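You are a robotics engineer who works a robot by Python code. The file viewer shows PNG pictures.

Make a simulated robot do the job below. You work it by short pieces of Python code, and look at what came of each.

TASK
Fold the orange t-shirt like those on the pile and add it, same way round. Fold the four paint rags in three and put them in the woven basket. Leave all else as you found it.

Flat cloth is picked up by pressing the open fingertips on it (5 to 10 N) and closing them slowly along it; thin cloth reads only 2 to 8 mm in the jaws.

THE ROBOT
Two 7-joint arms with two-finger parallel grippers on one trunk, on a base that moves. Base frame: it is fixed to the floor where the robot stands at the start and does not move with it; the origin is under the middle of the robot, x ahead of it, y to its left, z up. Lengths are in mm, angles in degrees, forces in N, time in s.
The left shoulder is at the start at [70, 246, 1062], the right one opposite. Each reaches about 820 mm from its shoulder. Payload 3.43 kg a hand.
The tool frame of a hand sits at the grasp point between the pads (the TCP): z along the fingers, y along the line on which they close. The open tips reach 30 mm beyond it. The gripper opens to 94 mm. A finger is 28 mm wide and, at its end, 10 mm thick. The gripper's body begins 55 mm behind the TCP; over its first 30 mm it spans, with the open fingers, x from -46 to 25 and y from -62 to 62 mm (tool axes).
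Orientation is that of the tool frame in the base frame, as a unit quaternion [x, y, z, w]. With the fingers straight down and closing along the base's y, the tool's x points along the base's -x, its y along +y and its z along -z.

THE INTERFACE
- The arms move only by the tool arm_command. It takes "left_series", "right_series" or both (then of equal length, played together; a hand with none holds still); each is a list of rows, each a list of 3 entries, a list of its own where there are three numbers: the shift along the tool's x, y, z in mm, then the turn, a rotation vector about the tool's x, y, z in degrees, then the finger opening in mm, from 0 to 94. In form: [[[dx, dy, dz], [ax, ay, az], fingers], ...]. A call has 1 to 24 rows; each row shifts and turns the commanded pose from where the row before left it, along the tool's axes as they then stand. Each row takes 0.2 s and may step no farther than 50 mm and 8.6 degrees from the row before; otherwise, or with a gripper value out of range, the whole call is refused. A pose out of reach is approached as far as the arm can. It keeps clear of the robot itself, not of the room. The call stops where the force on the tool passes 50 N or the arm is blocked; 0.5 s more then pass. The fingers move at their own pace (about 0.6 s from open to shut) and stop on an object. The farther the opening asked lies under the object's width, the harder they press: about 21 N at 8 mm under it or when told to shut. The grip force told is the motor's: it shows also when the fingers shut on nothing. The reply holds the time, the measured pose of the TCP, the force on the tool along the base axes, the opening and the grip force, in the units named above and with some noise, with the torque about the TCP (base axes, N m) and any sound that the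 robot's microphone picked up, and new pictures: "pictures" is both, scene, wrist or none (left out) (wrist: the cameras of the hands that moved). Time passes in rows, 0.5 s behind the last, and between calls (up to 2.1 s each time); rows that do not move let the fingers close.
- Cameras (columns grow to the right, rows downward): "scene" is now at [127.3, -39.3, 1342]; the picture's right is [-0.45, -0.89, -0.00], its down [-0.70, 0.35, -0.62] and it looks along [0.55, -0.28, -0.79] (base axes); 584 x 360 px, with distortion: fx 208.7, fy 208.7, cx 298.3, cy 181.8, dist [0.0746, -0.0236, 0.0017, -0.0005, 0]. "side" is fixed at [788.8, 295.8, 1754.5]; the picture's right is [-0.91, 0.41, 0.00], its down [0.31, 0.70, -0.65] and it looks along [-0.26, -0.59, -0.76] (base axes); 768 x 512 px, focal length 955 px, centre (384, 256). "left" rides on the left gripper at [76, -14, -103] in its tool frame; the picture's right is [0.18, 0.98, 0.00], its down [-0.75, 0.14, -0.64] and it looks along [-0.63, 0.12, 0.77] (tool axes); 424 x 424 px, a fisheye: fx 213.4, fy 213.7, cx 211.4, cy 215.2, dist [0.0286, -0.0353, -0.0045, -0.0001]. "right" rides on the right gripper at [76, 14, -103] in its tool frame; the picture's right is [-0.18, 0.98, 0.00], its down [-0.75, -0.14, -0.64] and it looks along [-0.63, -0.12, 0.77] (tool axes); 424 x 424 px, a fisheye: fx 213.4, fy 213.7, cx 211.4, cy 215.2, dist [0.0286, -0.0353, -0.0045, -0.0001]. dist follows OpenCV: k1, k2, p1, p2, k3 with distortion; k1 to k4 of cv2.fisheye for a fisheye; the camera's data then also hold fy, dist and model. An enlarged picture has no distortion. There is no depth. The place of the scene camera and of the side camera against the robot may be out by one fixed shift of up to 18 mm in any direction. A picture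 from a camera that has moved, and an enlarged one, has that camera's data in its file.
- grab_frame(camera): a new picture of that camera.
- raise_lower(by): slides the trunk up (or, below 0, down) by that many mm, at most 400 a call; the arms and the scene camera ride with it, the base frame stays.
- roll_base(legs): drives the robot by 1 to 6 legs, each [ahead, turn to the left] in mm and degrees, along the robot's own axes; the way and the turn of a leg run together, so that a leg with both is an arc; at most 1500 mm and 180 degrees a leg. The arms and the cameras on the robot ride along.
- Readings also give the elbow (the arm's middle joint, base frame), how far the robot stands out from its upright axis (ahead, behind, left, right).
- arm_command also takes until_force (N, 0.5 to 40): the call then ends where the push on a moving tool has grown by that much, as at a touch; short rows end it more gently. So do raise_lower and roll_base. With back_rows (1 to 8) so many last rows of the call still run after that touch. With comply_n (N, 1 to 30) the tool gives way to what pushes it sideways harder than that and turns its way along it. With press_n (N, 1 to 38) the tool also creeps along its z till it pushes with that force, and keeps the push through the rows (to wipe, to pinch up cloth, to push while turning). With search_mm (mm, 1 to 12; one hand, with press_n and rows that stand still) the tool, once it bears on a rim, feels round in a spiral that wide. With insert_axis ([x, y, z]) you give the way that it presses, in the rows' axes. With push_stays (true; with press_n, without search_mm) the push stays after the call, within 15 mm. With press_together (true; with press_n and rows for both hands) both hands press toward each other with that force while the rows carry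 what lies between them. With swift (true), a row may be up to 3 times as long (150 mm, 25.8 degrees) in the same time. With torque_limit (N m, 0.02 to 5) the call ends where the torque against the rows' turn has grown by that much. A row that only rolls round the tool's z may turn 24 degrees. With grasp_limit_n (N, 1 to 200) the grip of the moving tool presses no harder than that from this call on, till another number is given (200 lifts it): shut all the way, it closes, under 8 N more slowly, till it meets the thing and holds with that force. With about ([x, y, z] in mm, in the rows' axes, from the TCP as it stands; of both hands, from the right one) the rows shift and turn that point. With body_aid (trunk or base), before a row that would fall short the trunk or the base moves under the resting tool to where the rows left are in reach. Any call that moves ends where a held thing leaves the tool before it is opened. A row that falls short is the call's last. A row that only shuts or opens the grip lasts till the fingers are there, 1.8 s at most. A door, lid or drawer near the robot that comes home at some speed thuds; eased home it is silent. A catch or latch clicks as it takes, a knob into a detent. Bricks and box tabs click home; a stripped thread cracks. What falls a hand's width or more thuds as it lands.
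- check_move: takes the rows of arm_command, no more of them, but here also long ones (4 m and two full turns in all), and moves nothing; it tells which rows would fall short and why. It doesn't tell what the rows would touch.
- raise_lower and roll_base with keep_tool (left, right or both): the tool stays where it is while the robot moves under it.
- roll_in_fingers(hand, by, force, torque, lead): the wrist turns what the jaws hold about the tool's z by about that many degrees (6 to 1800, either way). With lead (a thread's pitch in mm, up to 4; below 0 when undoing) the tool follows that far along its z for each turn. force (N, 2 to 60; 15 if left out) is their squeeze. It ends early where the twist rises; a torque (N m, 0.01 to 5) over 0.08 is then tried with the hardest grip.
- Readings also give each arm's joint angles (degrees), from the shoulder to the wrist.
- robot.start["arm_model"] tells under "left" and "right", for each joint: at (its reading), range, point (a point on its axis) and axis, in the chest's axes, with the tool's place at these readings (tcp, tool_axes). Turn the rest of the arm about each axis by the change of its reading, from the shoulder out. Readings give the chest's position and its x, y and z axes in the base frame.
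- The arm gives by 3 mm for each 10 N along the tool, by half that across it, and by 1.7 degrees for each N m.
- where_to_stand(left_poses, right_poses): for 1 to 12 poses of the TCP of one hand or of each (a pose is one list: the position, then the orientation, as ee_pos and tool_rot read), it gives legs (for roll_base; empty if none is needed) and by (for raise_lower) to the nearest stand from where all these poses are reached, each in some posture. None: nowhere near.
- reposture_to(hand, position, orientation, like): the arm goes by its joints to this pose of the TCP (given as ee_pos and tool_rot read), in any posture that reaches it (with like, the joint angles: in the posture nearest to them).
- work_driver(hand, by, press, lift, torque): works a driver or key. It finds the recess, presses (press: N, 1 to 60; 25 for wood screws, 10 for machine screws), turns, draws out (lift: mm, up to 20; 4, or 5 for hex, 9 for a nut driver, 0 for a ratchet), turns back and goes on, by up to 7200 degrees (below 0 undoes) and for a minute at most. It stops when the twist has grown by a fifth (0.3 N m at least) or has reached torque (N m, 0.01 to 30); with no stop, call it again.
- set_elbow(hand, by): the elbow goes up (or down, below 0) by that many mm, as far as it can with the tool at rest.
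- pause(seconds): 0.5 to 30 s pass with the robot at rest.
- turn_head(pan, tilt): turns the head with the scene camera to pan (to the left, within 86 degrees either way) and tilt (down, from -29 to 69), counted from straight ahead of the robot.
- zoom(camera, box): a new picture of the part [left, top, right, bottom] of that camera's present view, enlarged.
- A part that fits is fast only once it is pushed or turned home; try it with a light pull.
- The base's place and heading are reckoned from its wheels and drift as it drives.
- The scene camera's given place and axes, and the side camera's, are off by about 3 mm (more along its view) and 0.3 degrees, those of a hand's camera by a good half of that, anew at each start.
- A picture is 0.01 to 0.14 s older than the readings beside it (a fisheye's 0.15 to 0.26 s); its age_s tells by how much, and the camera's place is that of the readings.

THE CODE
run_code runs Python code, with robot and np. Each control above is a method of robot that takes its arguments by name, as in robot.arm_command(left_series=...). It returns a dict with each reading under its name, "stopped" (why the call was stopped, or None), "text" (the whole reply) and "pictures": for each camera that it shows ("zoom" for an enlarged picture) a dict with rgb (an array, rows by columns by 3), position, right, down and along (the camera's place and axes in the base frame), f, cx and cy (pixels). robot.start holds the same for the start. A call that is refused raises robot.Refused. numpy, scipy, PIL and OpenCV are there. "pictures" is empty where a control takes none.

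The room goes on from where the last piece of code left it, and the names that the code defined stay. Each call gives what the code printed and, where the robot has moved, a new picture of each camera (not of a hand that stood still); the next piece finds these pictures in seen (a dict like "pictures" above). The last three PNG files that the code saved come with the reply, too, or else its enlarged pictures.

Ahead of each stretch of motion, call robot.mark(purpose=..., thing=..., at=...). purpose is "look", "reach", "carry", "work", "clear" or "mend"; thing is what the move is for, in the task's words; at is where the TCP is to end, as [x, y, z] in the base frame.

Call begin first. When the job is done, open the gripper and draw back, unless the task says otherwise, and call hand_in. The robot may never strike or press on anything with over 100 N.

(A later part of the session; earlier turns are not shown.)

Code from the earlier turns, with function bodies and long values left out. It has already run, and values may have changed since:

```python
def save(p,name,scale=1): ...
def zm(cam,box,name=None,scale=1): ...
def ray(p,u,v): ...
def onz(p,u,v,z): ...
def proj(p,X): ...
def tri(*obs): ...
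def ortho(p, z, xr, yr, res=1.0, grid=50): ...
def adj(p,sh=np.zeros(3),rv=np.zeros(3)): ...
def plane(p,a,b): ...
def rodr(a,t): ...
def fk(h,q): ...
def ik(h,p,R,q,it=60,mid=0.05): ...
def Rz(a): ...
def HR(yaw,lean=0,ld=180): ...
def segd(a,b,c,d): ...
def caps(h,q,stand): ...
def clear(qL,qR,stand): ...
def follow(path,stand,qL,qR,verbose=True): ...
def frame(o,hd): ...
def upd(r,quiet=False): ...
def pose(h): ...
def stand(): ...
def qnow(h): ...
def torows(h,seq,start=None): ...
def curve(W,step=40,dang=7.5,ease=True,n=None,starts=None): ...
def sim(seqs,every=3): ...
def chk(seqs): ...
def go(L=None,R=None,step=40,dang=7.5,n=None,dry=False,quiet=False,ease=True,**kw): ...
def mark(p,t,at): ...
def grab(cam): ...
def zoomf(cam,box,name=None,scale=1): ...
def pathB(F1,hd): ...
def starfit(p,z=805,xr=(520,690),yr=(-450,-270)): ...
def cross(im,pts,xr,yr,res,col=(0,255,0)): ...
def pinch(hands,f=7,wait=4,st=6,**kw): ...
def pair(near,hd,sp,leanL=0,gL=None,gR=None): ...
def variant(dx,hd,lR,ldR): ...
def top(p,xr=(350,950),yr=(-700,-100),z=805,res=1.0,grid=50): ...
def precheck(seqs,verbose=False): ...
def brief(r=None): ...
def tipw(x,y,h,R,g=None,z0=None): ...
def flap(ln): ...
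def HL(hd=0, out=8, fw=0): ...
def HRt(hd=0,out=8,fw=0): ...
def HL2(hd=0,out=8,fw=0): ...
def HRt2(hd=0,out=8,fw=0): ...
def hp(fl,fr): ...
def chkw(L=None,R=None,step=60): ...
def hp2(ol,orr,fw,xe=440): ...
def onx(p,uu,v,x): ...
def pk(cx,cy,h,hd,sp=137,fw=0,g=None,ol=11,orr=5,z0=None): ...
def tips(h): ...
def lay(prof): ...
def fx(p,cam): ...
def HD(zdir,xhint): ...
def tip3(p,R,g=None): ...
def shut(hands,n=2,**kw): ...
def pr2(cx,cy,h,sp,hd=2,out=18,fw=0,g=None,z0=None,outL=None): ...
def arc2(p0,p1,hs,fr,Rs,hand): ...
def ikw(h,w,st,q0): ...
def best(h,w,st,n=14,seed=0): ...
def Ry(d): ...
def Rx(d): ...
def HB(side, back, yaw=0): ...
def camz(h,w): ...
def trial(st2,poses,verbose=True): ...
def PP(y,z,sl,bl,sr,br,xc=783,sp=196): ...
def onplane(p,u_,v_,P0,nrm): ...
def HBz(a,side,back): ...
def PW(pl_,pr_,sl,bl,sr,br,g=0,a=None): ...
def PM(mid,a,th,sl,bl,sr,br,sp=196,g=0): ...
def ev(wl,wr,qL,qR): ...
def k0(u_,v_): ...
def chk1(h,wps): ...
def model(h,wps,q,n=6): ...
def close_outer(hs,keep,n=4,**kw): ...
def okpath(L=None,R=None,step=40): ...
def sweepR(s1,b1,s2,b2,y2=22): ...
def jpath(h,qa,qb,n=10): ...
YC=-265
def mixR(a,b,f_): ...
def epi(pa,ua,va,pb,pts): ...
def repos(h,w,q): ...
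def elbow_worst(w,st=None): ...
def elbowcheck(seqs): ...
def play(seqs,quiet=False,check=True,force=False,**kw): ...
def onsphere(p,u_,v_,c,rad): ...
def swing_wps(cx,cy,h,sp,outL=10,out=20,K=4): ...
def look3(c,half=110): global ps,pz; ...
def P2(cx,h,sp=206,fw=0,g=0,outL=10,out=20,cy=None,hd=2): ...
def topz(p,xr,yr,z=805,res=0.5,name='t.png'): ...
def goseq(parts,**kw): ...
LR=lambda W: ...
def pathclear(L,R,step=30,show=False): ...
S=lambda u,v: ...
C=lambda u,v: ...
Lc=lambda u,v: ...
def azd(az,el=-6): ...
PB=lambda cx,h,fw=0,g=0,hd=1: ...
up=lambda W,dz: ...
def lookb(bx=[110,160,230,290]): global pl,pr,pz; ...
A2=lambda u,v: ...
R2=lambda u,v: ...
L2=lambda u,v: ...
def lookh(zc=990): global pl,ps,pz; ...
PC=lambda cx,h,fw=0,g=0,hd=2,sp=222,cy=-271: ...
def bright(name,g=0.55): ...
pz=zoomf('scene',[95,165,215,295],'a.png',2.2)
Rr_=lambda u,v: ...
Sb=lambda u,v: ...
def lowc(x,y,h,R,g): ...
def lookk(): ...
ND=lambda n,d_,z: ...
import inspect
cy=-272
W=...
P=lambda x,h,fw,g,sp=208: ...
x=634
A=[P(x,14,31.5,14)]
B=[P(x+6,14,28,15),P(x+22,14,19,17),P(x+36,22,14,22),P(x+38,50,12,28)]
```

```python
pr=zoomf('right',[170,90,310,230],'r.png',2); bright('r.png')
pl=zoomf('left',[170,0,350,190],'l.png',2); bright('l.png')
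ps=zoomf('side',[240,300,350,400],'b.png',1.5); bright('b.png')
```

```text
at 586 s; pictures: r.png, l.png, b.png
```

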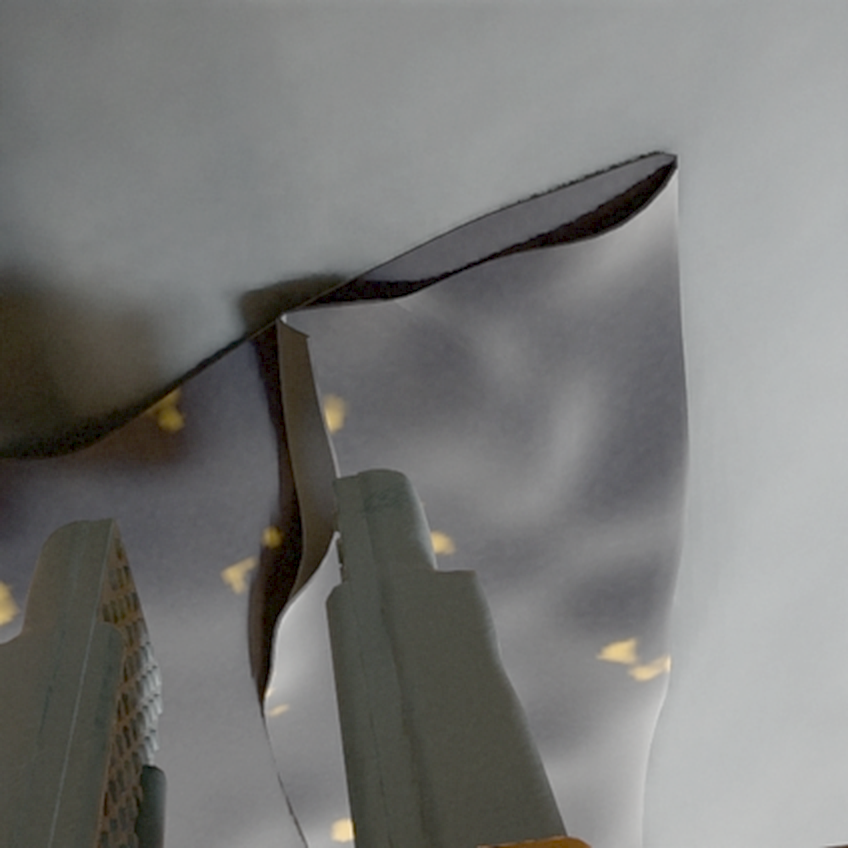

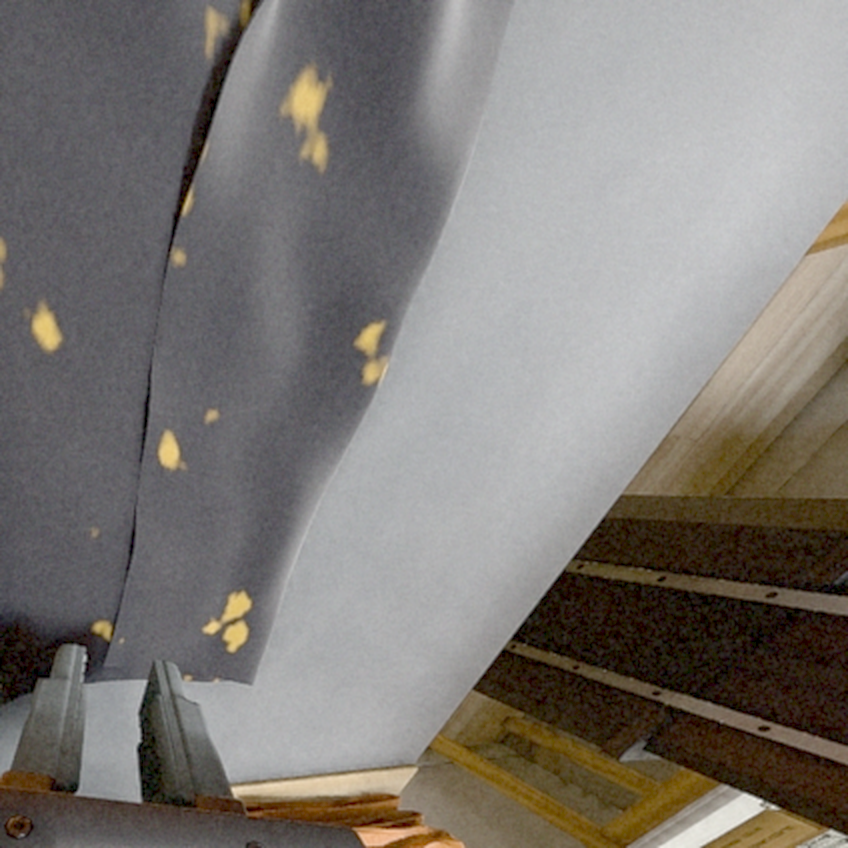

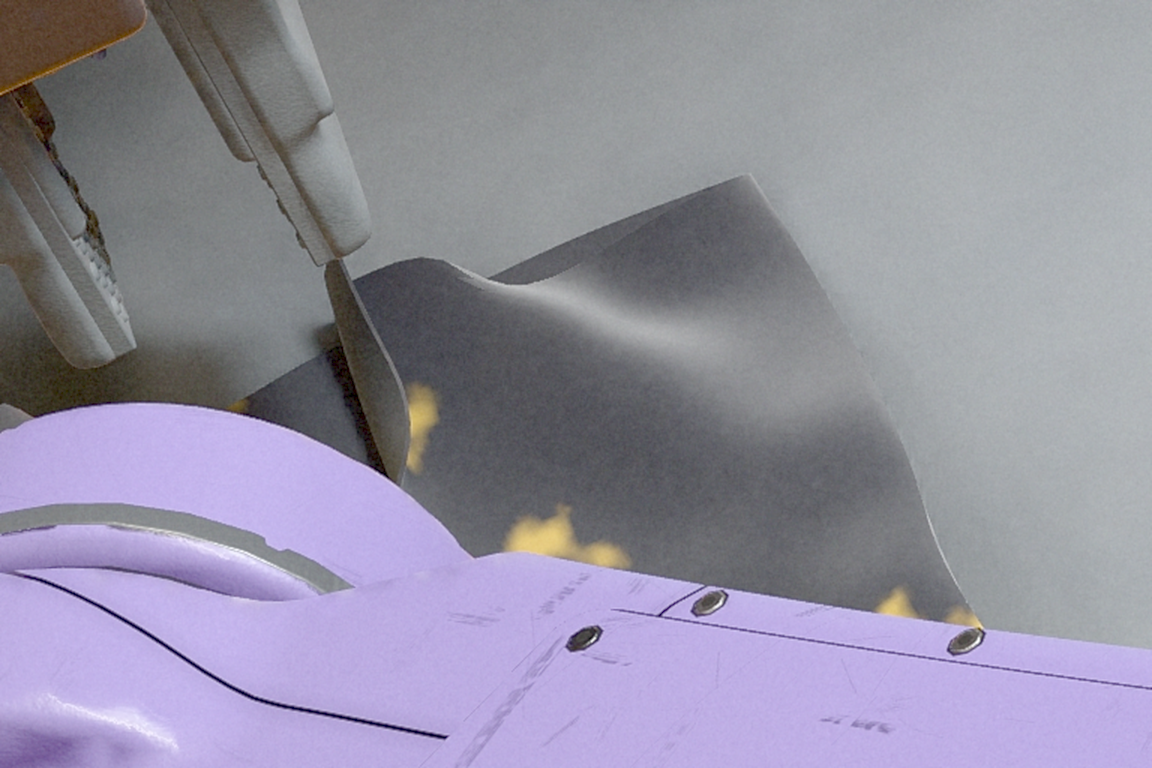

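```python
cy=-269
W=[pr2(632,-270,58,202,hd=-3,out=6,outL=4,fw=6,g=36),pr2(594,cy,36,196,hd=-1,out=2,g=42),pr2(589,cy,4,196,hd=-1,out=2,g=42)]
print(pathclear(*LR(W)))
mark('reach','black paint rag',W[-1][0][0])
go(*LR(W),step=26)
pinch(['left','right'],f=8,wait=3)
look3((640,YC,805),130); topz(pz,(470,800),(-430,-110)); bright('a.png'); bright('b.png'); bright('t.png')
```

```text
{'arms': np.int64(59), 'shelf': np.int64(123), 'wall': np.int64(187), 'span': (np.int64(196), np.int64(207)), 'err': array([0, 0]), 'ok': 6}
t=588.2 stopped=None
  l p=[590.6, -169.1, 836.1] F=[0.2, -0.1, -0.6] grip=42.8 gf=0
  r p=[587.8, -368.1, 834.9] F=[-0.6, -0.1, 0.5] grip=42.5 gf=0
  stops so far: 1
t=592.2 stopped=None
  l p=[591.5, -169.9, 832.3] F=[1.4, -0.1, 8.8] grip=12.1 gf=20
  r p=[586.9, -368.3, 832.3] F=[-1.5, -2.3, 8.5] grip=2.8 gf=21
  stops so far: 1
at 592 s; pictures: scene, right, left, side, a.png, b.png, t.png
```

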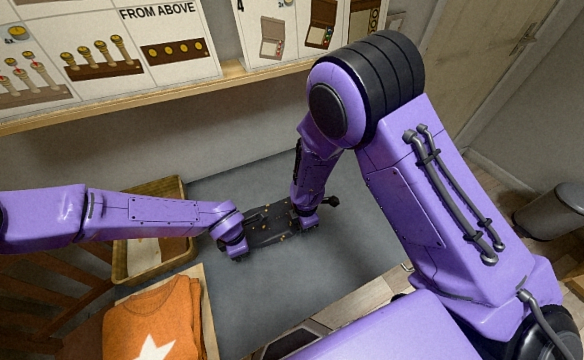

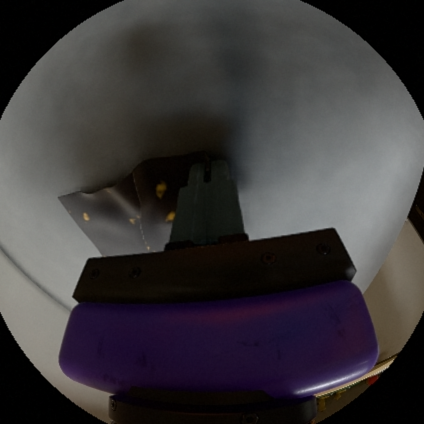

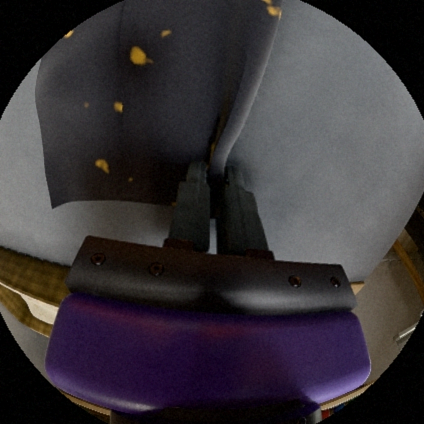

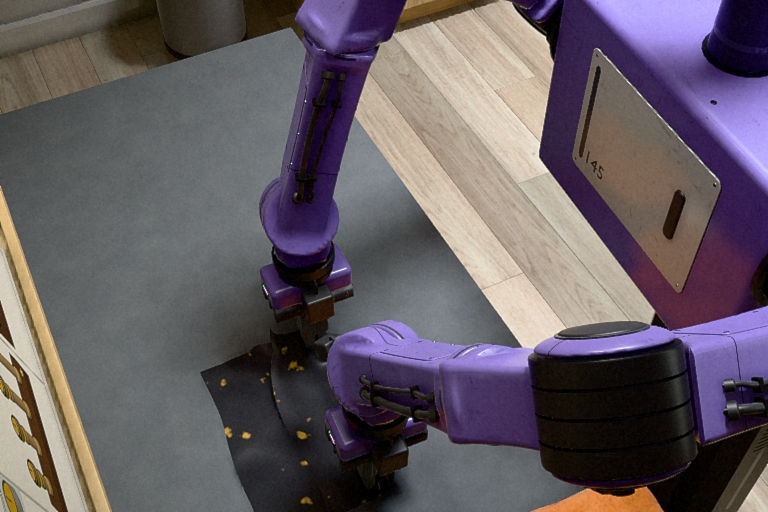

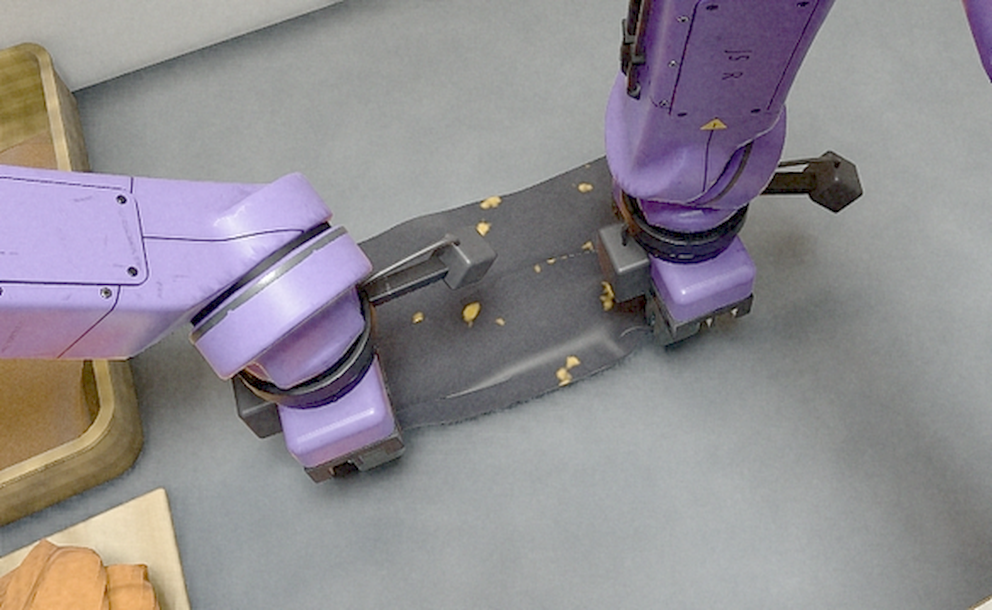

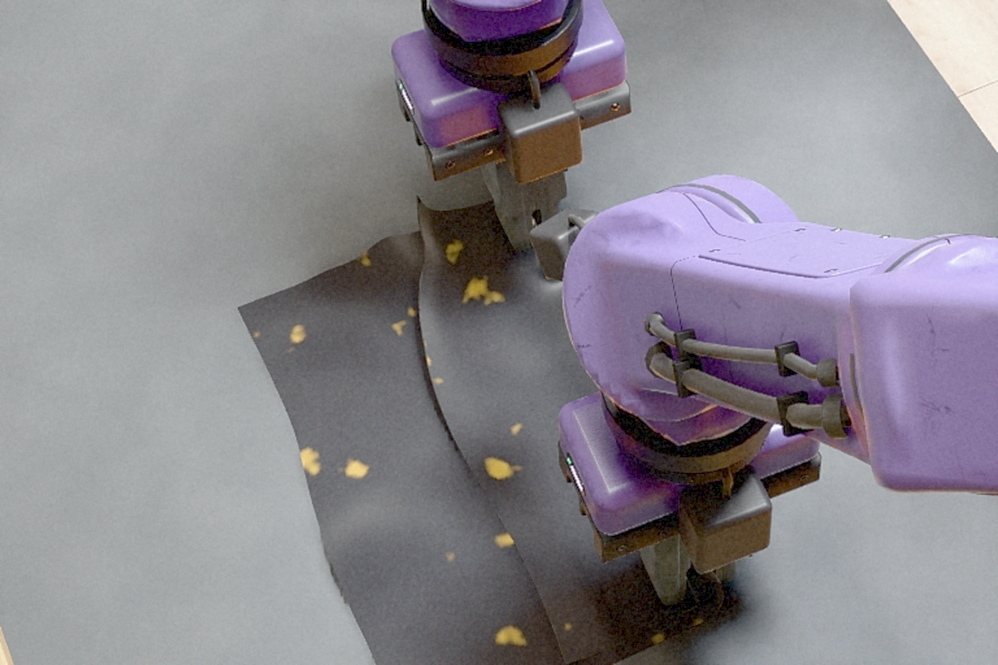

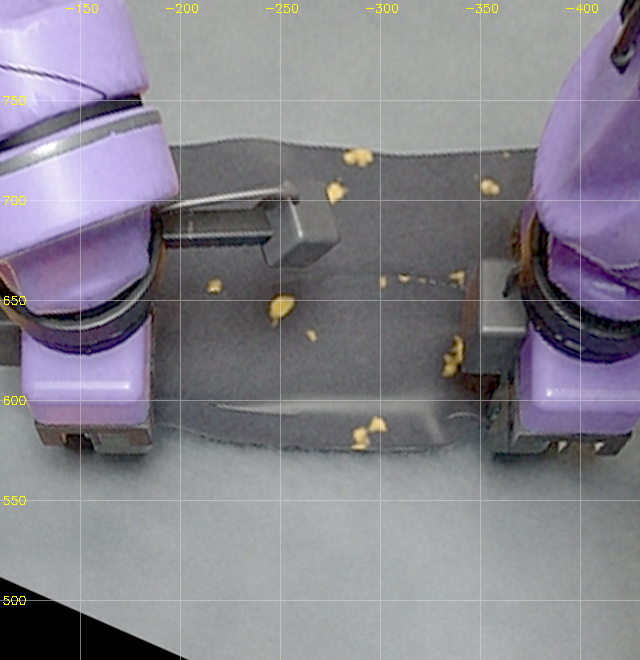

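```python
pl=zoomf('left',[150,90,290,230],'l.png',2); bright('l.png',0.45)
pr=zoomf('right',[140,90,280,230],'r.png',2); bright('r.png',0.45)
r=robot.grab_frame(camera='left'); print(r['text'][:600])
```

```text
taken
at 592 s; pictures: l.png, r.png
```

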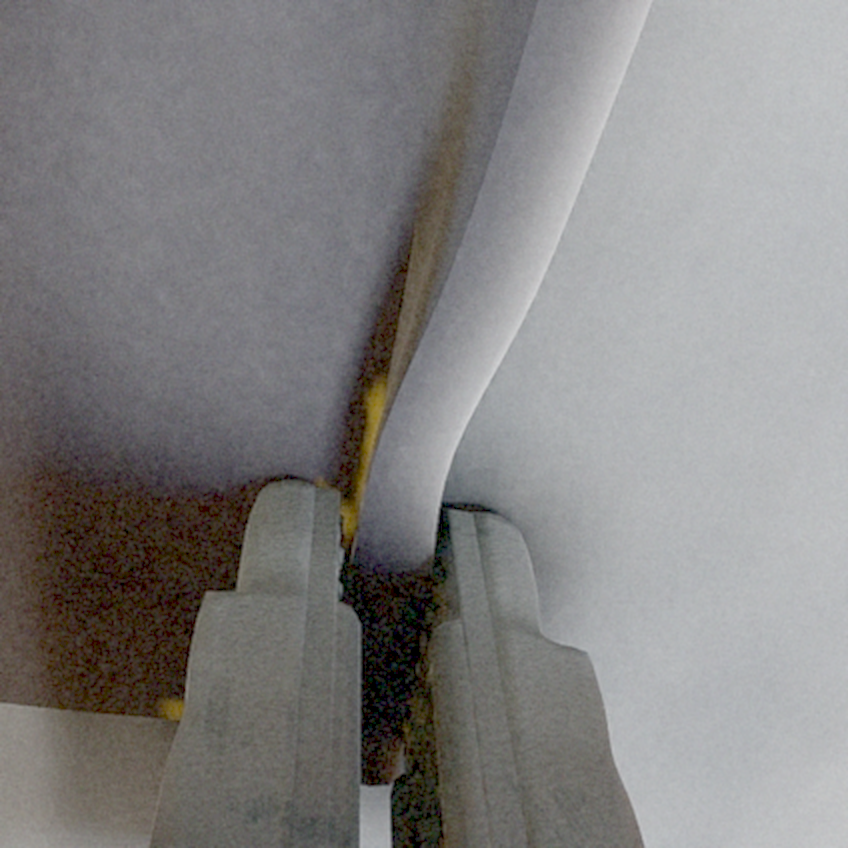

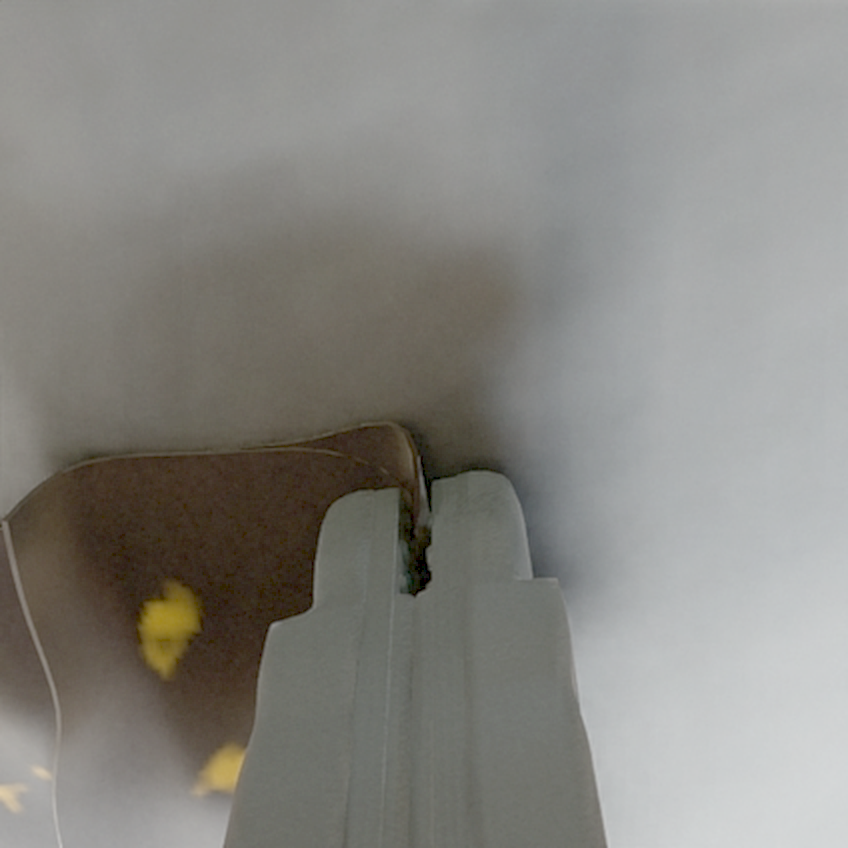

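```python
lift=[pr2(606,-274,60,196,hd=0,out=2,g=0),PM((645,-257,950),80,3,1,6,5,5)]
CAR=[PM((685,-218,1012),58,4,3,14,14,14),PM((735,-145,1016),30,5,9,32,30,29),PW((856,-48,1018),(668,-84,1012),14,40,38,34,a=8),PW((866,2,1014),(671,-14,1012),16,40,40,34,a=4),PW((867,8,1002),(672,-8,1002),16,35,38,31,a=3)]
mark('carry','black paint rag',CAR[-1][1][0])
goseq([LR([pr2(589,cy,2.5,196,hd=-1,out=2,g=0)])+(20,2),LR([pr2(589.5,cy,4,196,hd=-1,out=2,g=0)])+(20,1),LR(lift[:1])+(22,None)])
pl=zoomf('left',[110,30,310,230],'l.png',2); bright('l.png',0.45)
look3((640,YC,830),130); bright('a.png'); bright('b.png')
```

```text
t=594.4 stopped=None
  l p=[605.4, -174.4, 888.2] F=[-0.6, -0.5, -0.5] grip=12.1 gf=21
  r p=[606.8, -372.7, 889.1] F=[-1.1, -0.8, -0.5] grip=2.2 gf=21
  stops so far: 1
at 594 s; pictures: scene, right, left, side, l.png, a.png, b.png
```

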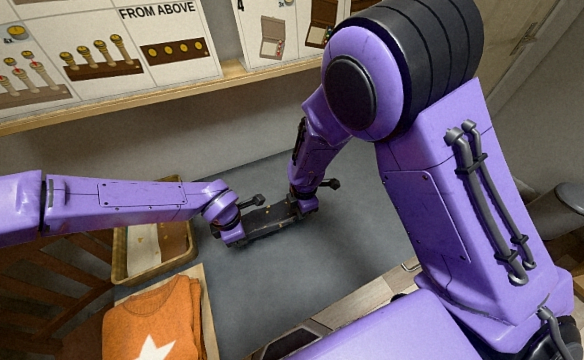

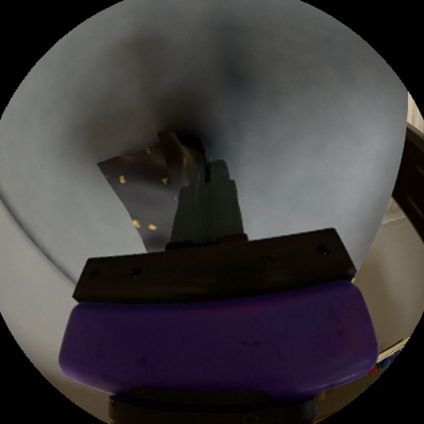

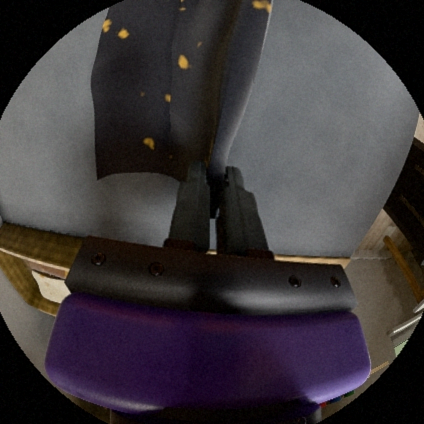

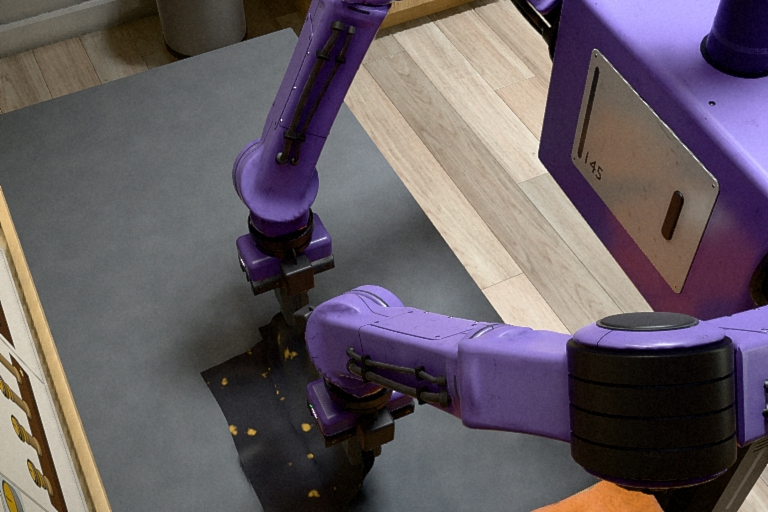

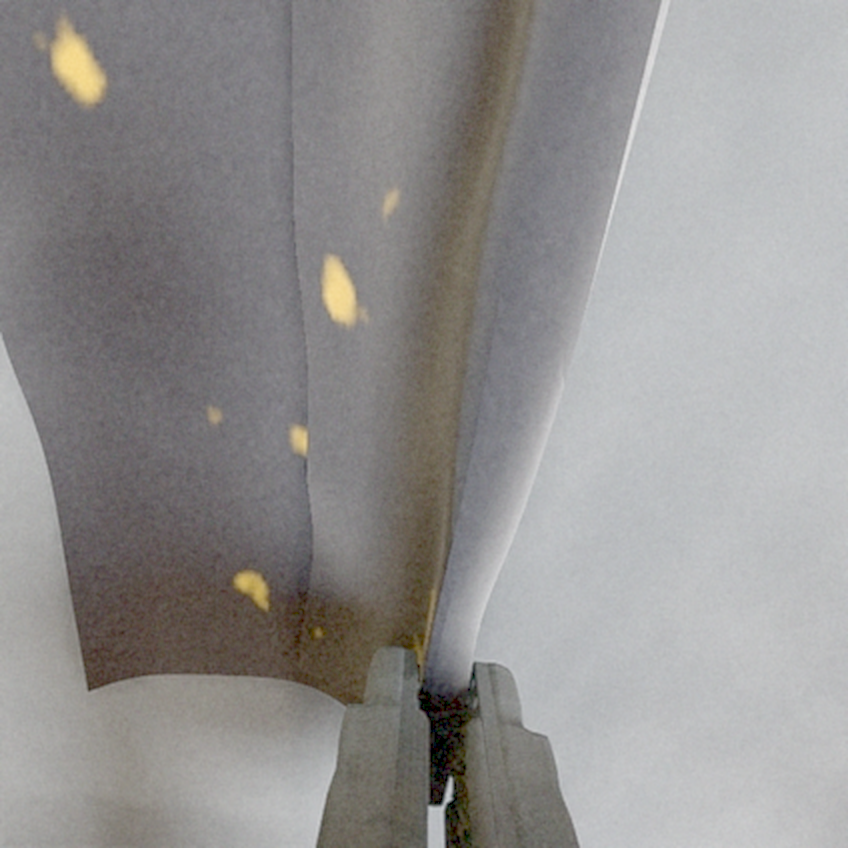

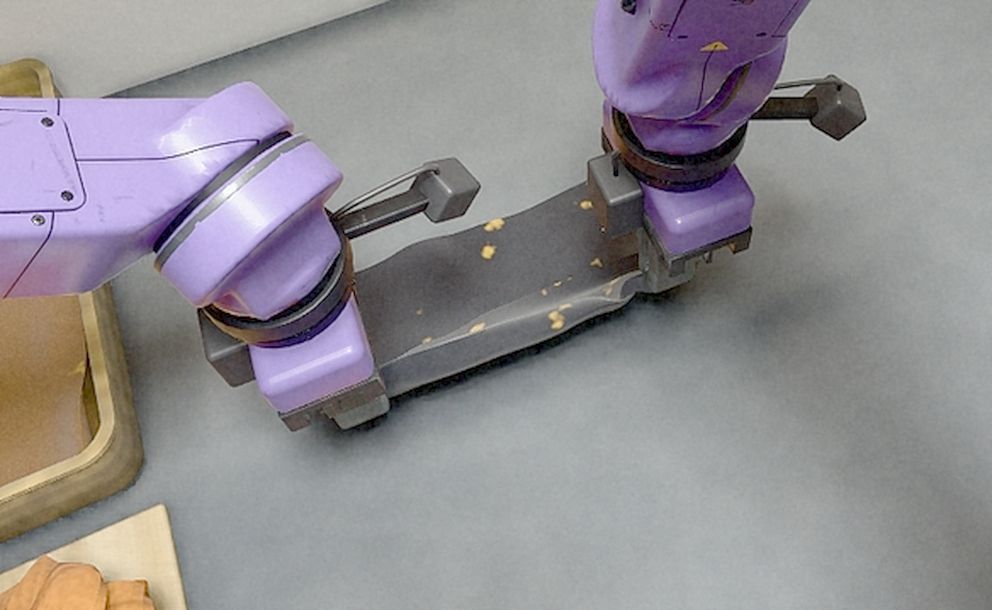

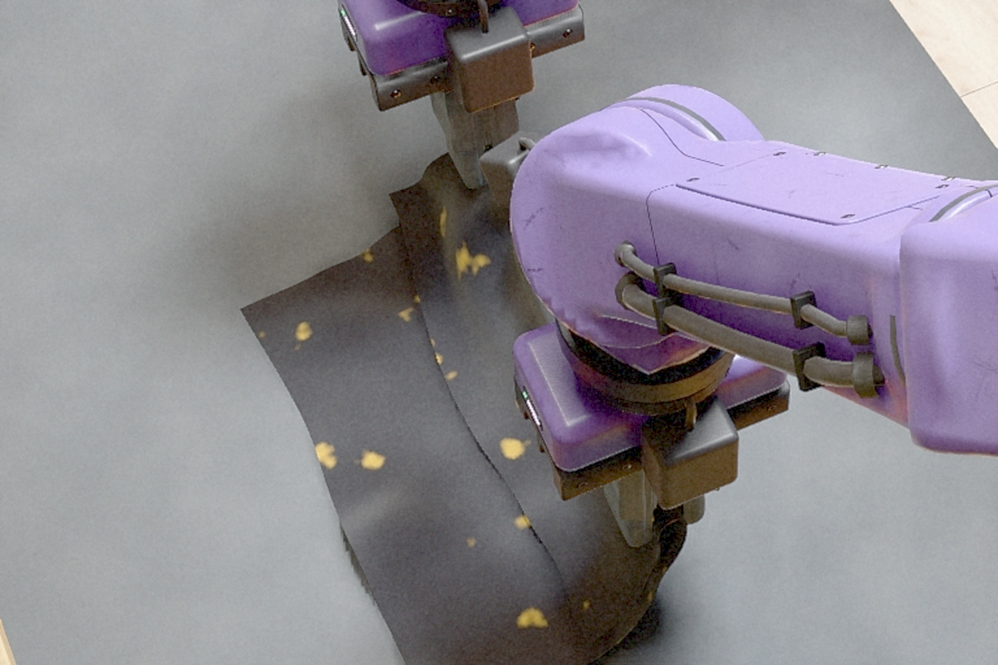

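```python
W=lift[1:]+up(CAR,4)
pc=pathclear(*LR(W),step=34); print(pc)
if pc['ok'] and pc['arms']>15 and pc['shelf']>10:
    go(*LR(W),step=34)
    lookb(); bright('a.png'); bright('l.png'); bright('r.png')
```

```text
{'arms': np.int64(26), 'shelf': np.int64(29), 'wall': np.int64(65), 'span': (np.int64(191), np.int64(197)), 'err': array([0, 0]), 'ok': 20}
t=599.1 stopped=None
  l p=[848.7, 1.1, 1029.9] F=[-2.2, 0.2, -0.9] grip=2.2 gf=20
  r p=[655.7, -23.4, 1026.4] F=[1.0, 0.0, -0.5] grip=2.2 gf=21
  stops so far: 1
at 600 s; pictures: scene, right, left, side, a.png, l.png, r.png
```

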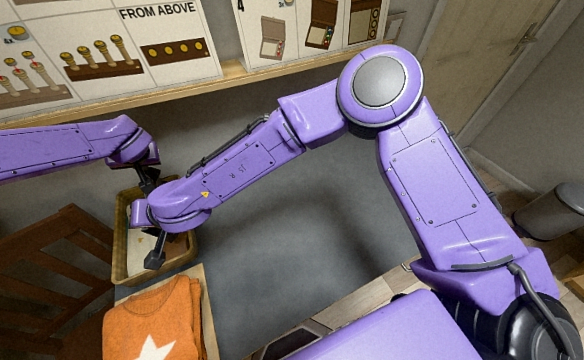

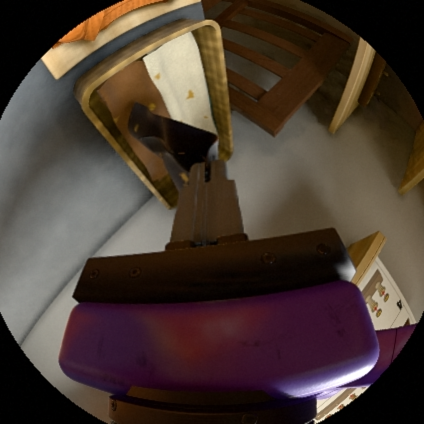

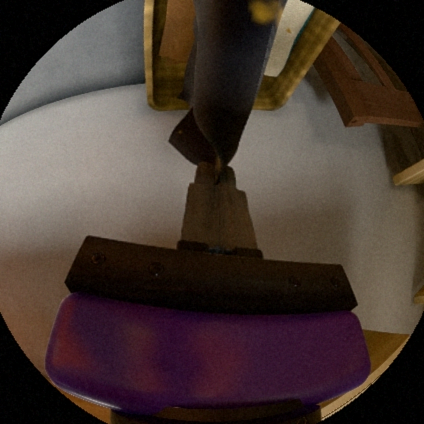

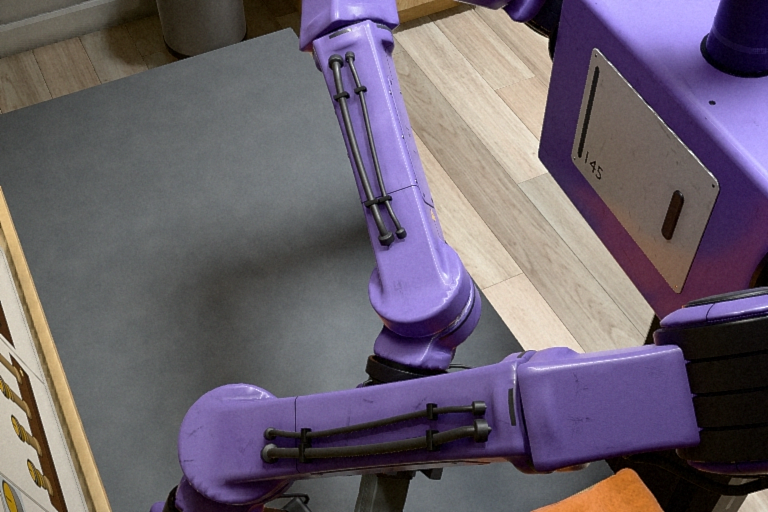

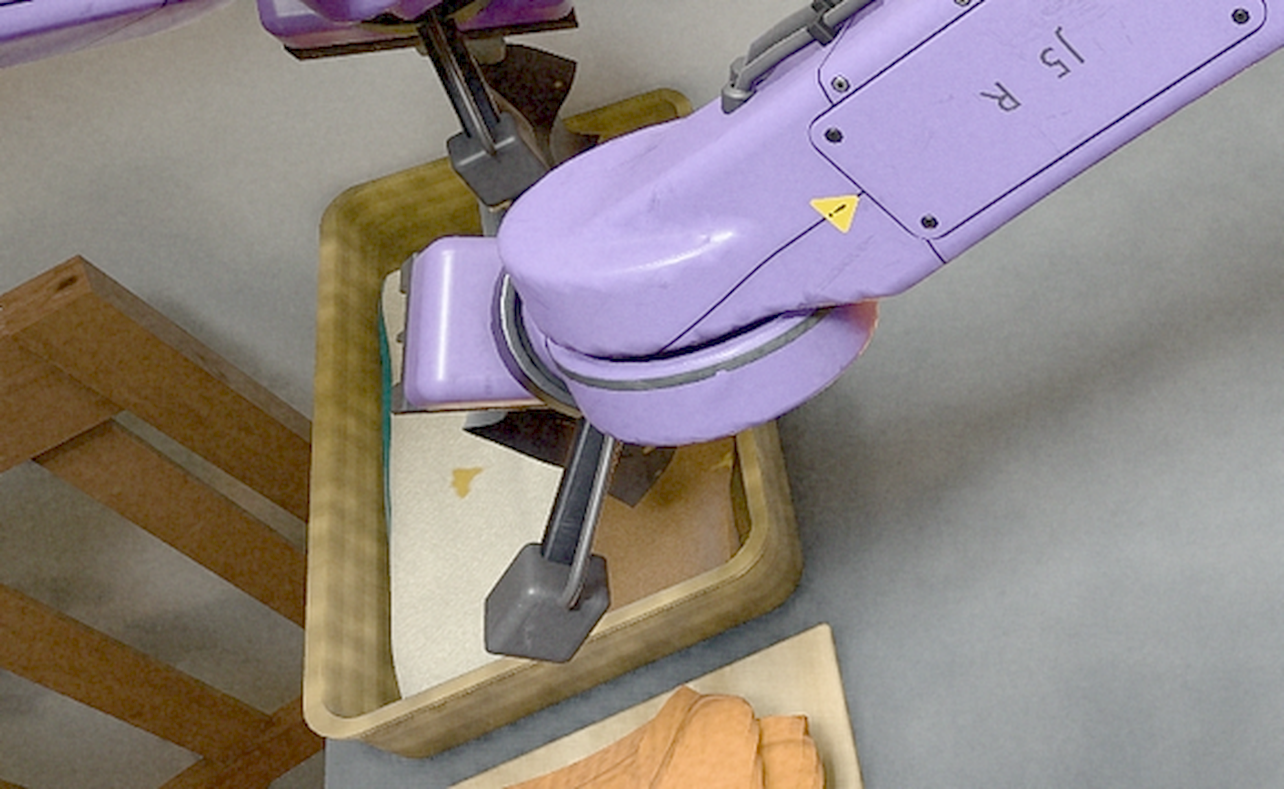

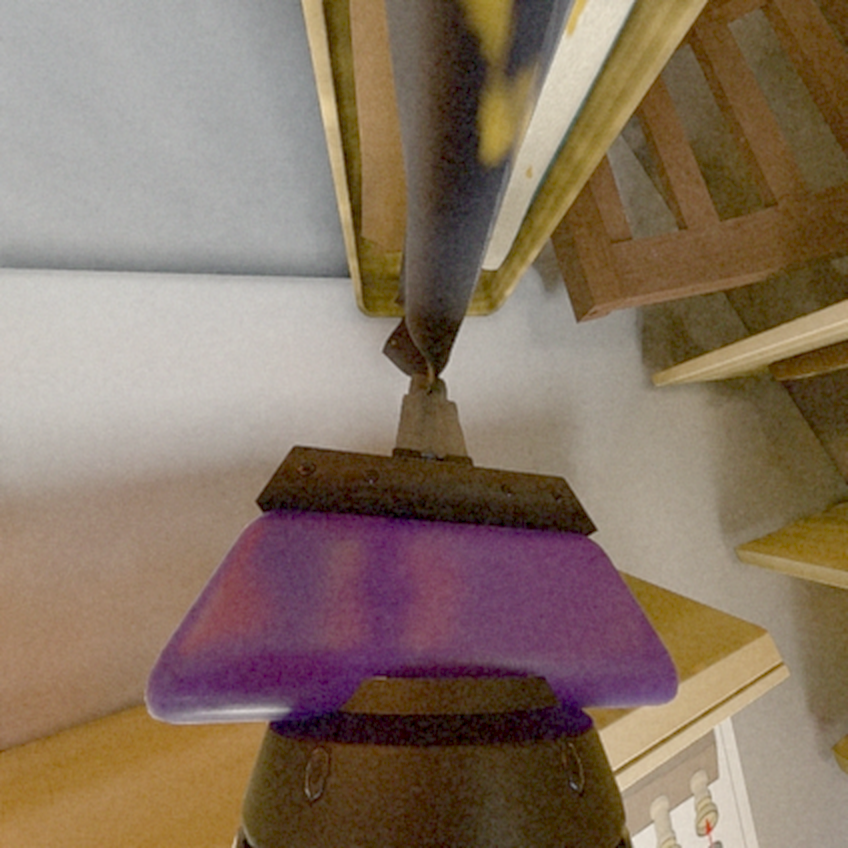

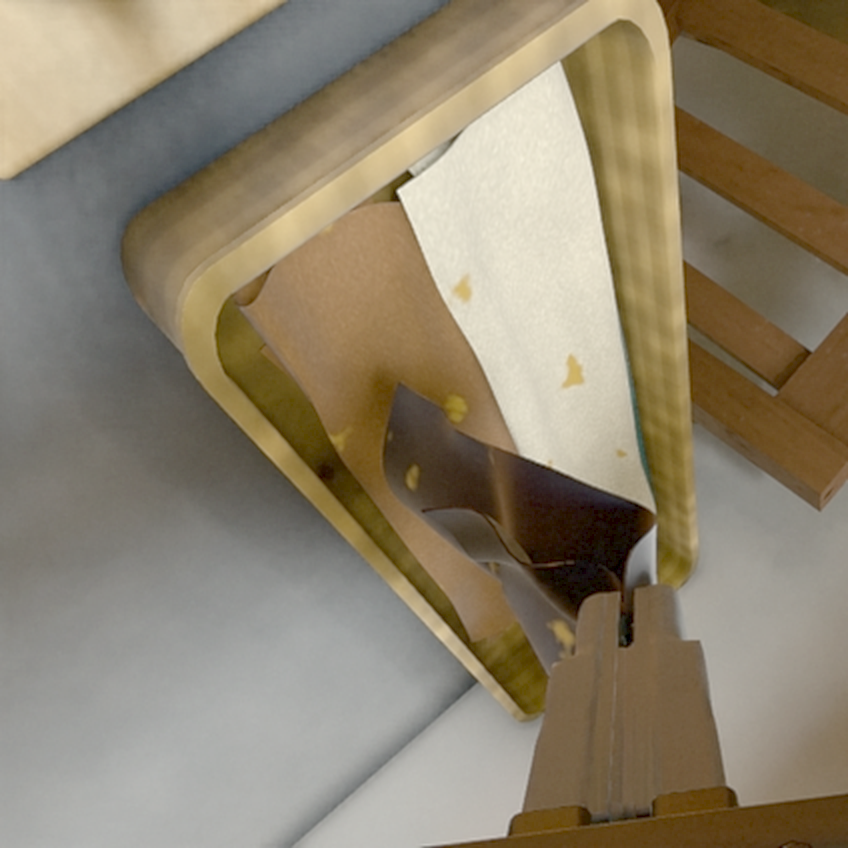

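```python
print(tips('left').round(),tips('right').round())
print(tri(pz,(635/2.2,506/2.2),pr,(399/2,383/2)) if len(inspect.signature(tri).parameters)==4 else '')
```

```text
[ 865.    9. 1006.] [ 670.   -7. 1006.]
at 600 s; pictures: none, as the robot has not moved
```

```python
print('near bottom',tri((pz,635/2.2,506/2.2),(pr,399/2,383/2)))
print('near spine end',tri((pz,463/2.2,428/2.2),(pr,655/2,518/2)))
print('far flap corner',tri((pz,577/2.2,60/2.2),(pl,383/2,350/2)))
# overview of the left wrist, top part
pl2=zoomf('left',[130,0,290,190],'l.png',2); bright('l.png',0.4)
pz2=zoomf('scene',[135,150,185,200],'a.png',1.6); bright('a.png',0.4)
pr2_=zoomf('right',[110,80,240,210],'r.png',2); bright('r.png',0.4)
```

```text
near bottom (array([6.616e+02, 8.000e-01, 8.882e+02]), [0.3, 0.3])
near spine end (array([661.3,  19.1, 987.6]), [1.2, 1.2])
far flap corner (array([883.8, -15.2, 956.7]), [0.2, 0.2])
at 601 s; pictures: l.png, a.png, r.png
```

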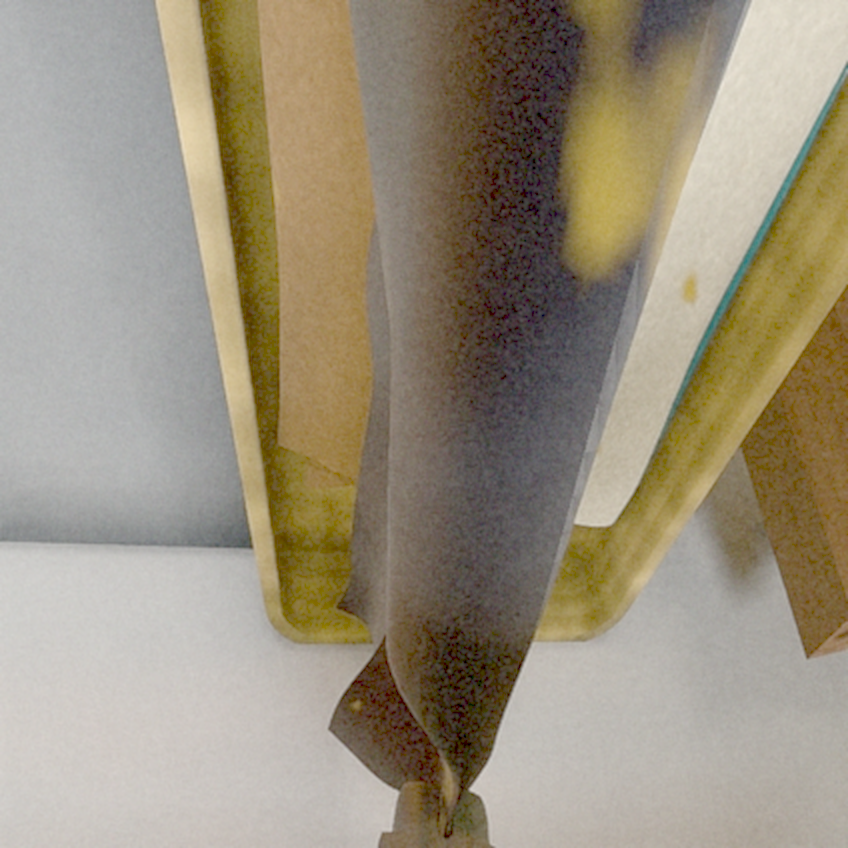

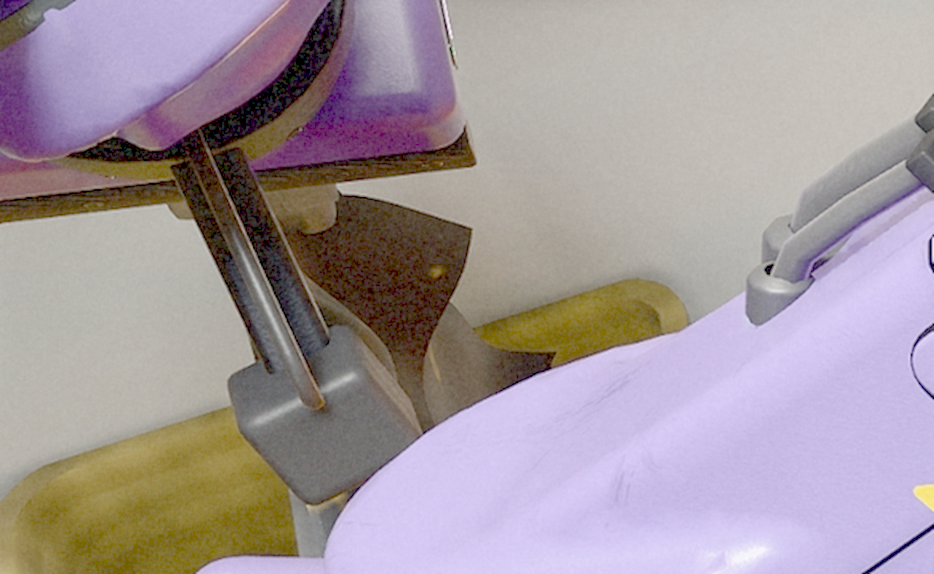

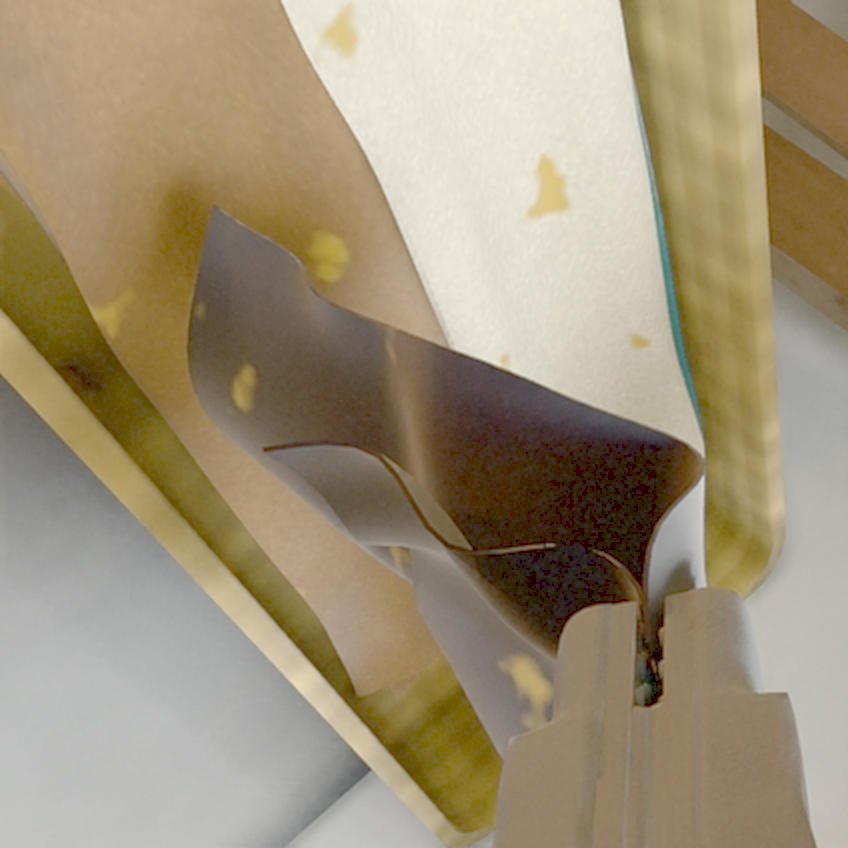

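```python
print('far bottom',tri((pz2,556/1.6,352/1.6),(pl2,337/2,606/2)))
print('far flap corner',tri((pz2,472/1.6,229/1.6),(pl2,329/2,729/2)))
for z in (865,875,885): print(z,onz(pr2_,189/2,360/2,z).round(), onz(pr2_,215/2,415/2,z).round(), onz(pl2,370/2,240/2,z).round())
for n,(u,v) in dict(a=(233,298),b=(330,440),c=(400,520),d=(470,640),e=(397,190),f=(520,455)).items(): print(n,onz(pr,u/2,v/2,820).round())
for n,(u,v) in dict(far=(280,443),mid=(262,20)).items(): print(n,onz(pl2,u/2,v/2,820).round())
```

```text
far bottom (array([910.3,  -2.4, 877. ]), [0.1, 0.1])
far flap corner (array([877.3, -17. , 962. ]), [0.6, 0.6])
865 [697. -14. 865.] [710. -16. 865.] [807.   5. 865.]
875 [689. -16. 875.] [702. -18. 875.] [803.   3. 875.]
885 [682. -18. 885.] [694. -19. 885.] [799.   1. 885.]
a [653. -17. 820.]
b [709. -19. 820.]
c [762. -15. 820.]
d [873. -24. 820.]
e [653.  52. 820.]
f [776.  61. 820.]
far [885. -20. 820.]
mid [794. -17. 820.]
at 601 s; pictures: none, as the robot has not moved
```

```python
D1=[PW((868,-4,962),(673,-16,964),14,30,35,27,a=3),PW((868,24,920),(673,15,922),10,23,32,23),PW((869,64,895),(674,56,895),4,16,28,20)]
pc=pathclear(*LR(D1),step=22); print(pc)
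if pc['ok'] and pc['arms']>10:
    mark('work','black paint rag',D1[-1][1][0])
    go(*LR(D1),step=22)
    lookb(); bright('a.png'); bright('l.png'); bright('r.png')
```

```text
{'arms': np.int64(38), 'shelf': np.int64(31), 'wall': np.int64(54), 'span': (np.int64(195), np.int64(195)), 'err': array([0, 0]), 'ok': 9}
t=603.0 stopped=None
  l p=[861.2, 62.0, 923.2] F=[-0.7, -0.1, -1.0] grip=2.2 gf=21
  r p=[663.3, 42.1, 919.0] F=[-0.2, -0.6, -0.7] grip=2.2 gf=21
  stops so far: 1
at 603 s; pictures: scene, right, left, side, a.png, l.png, r.png
```

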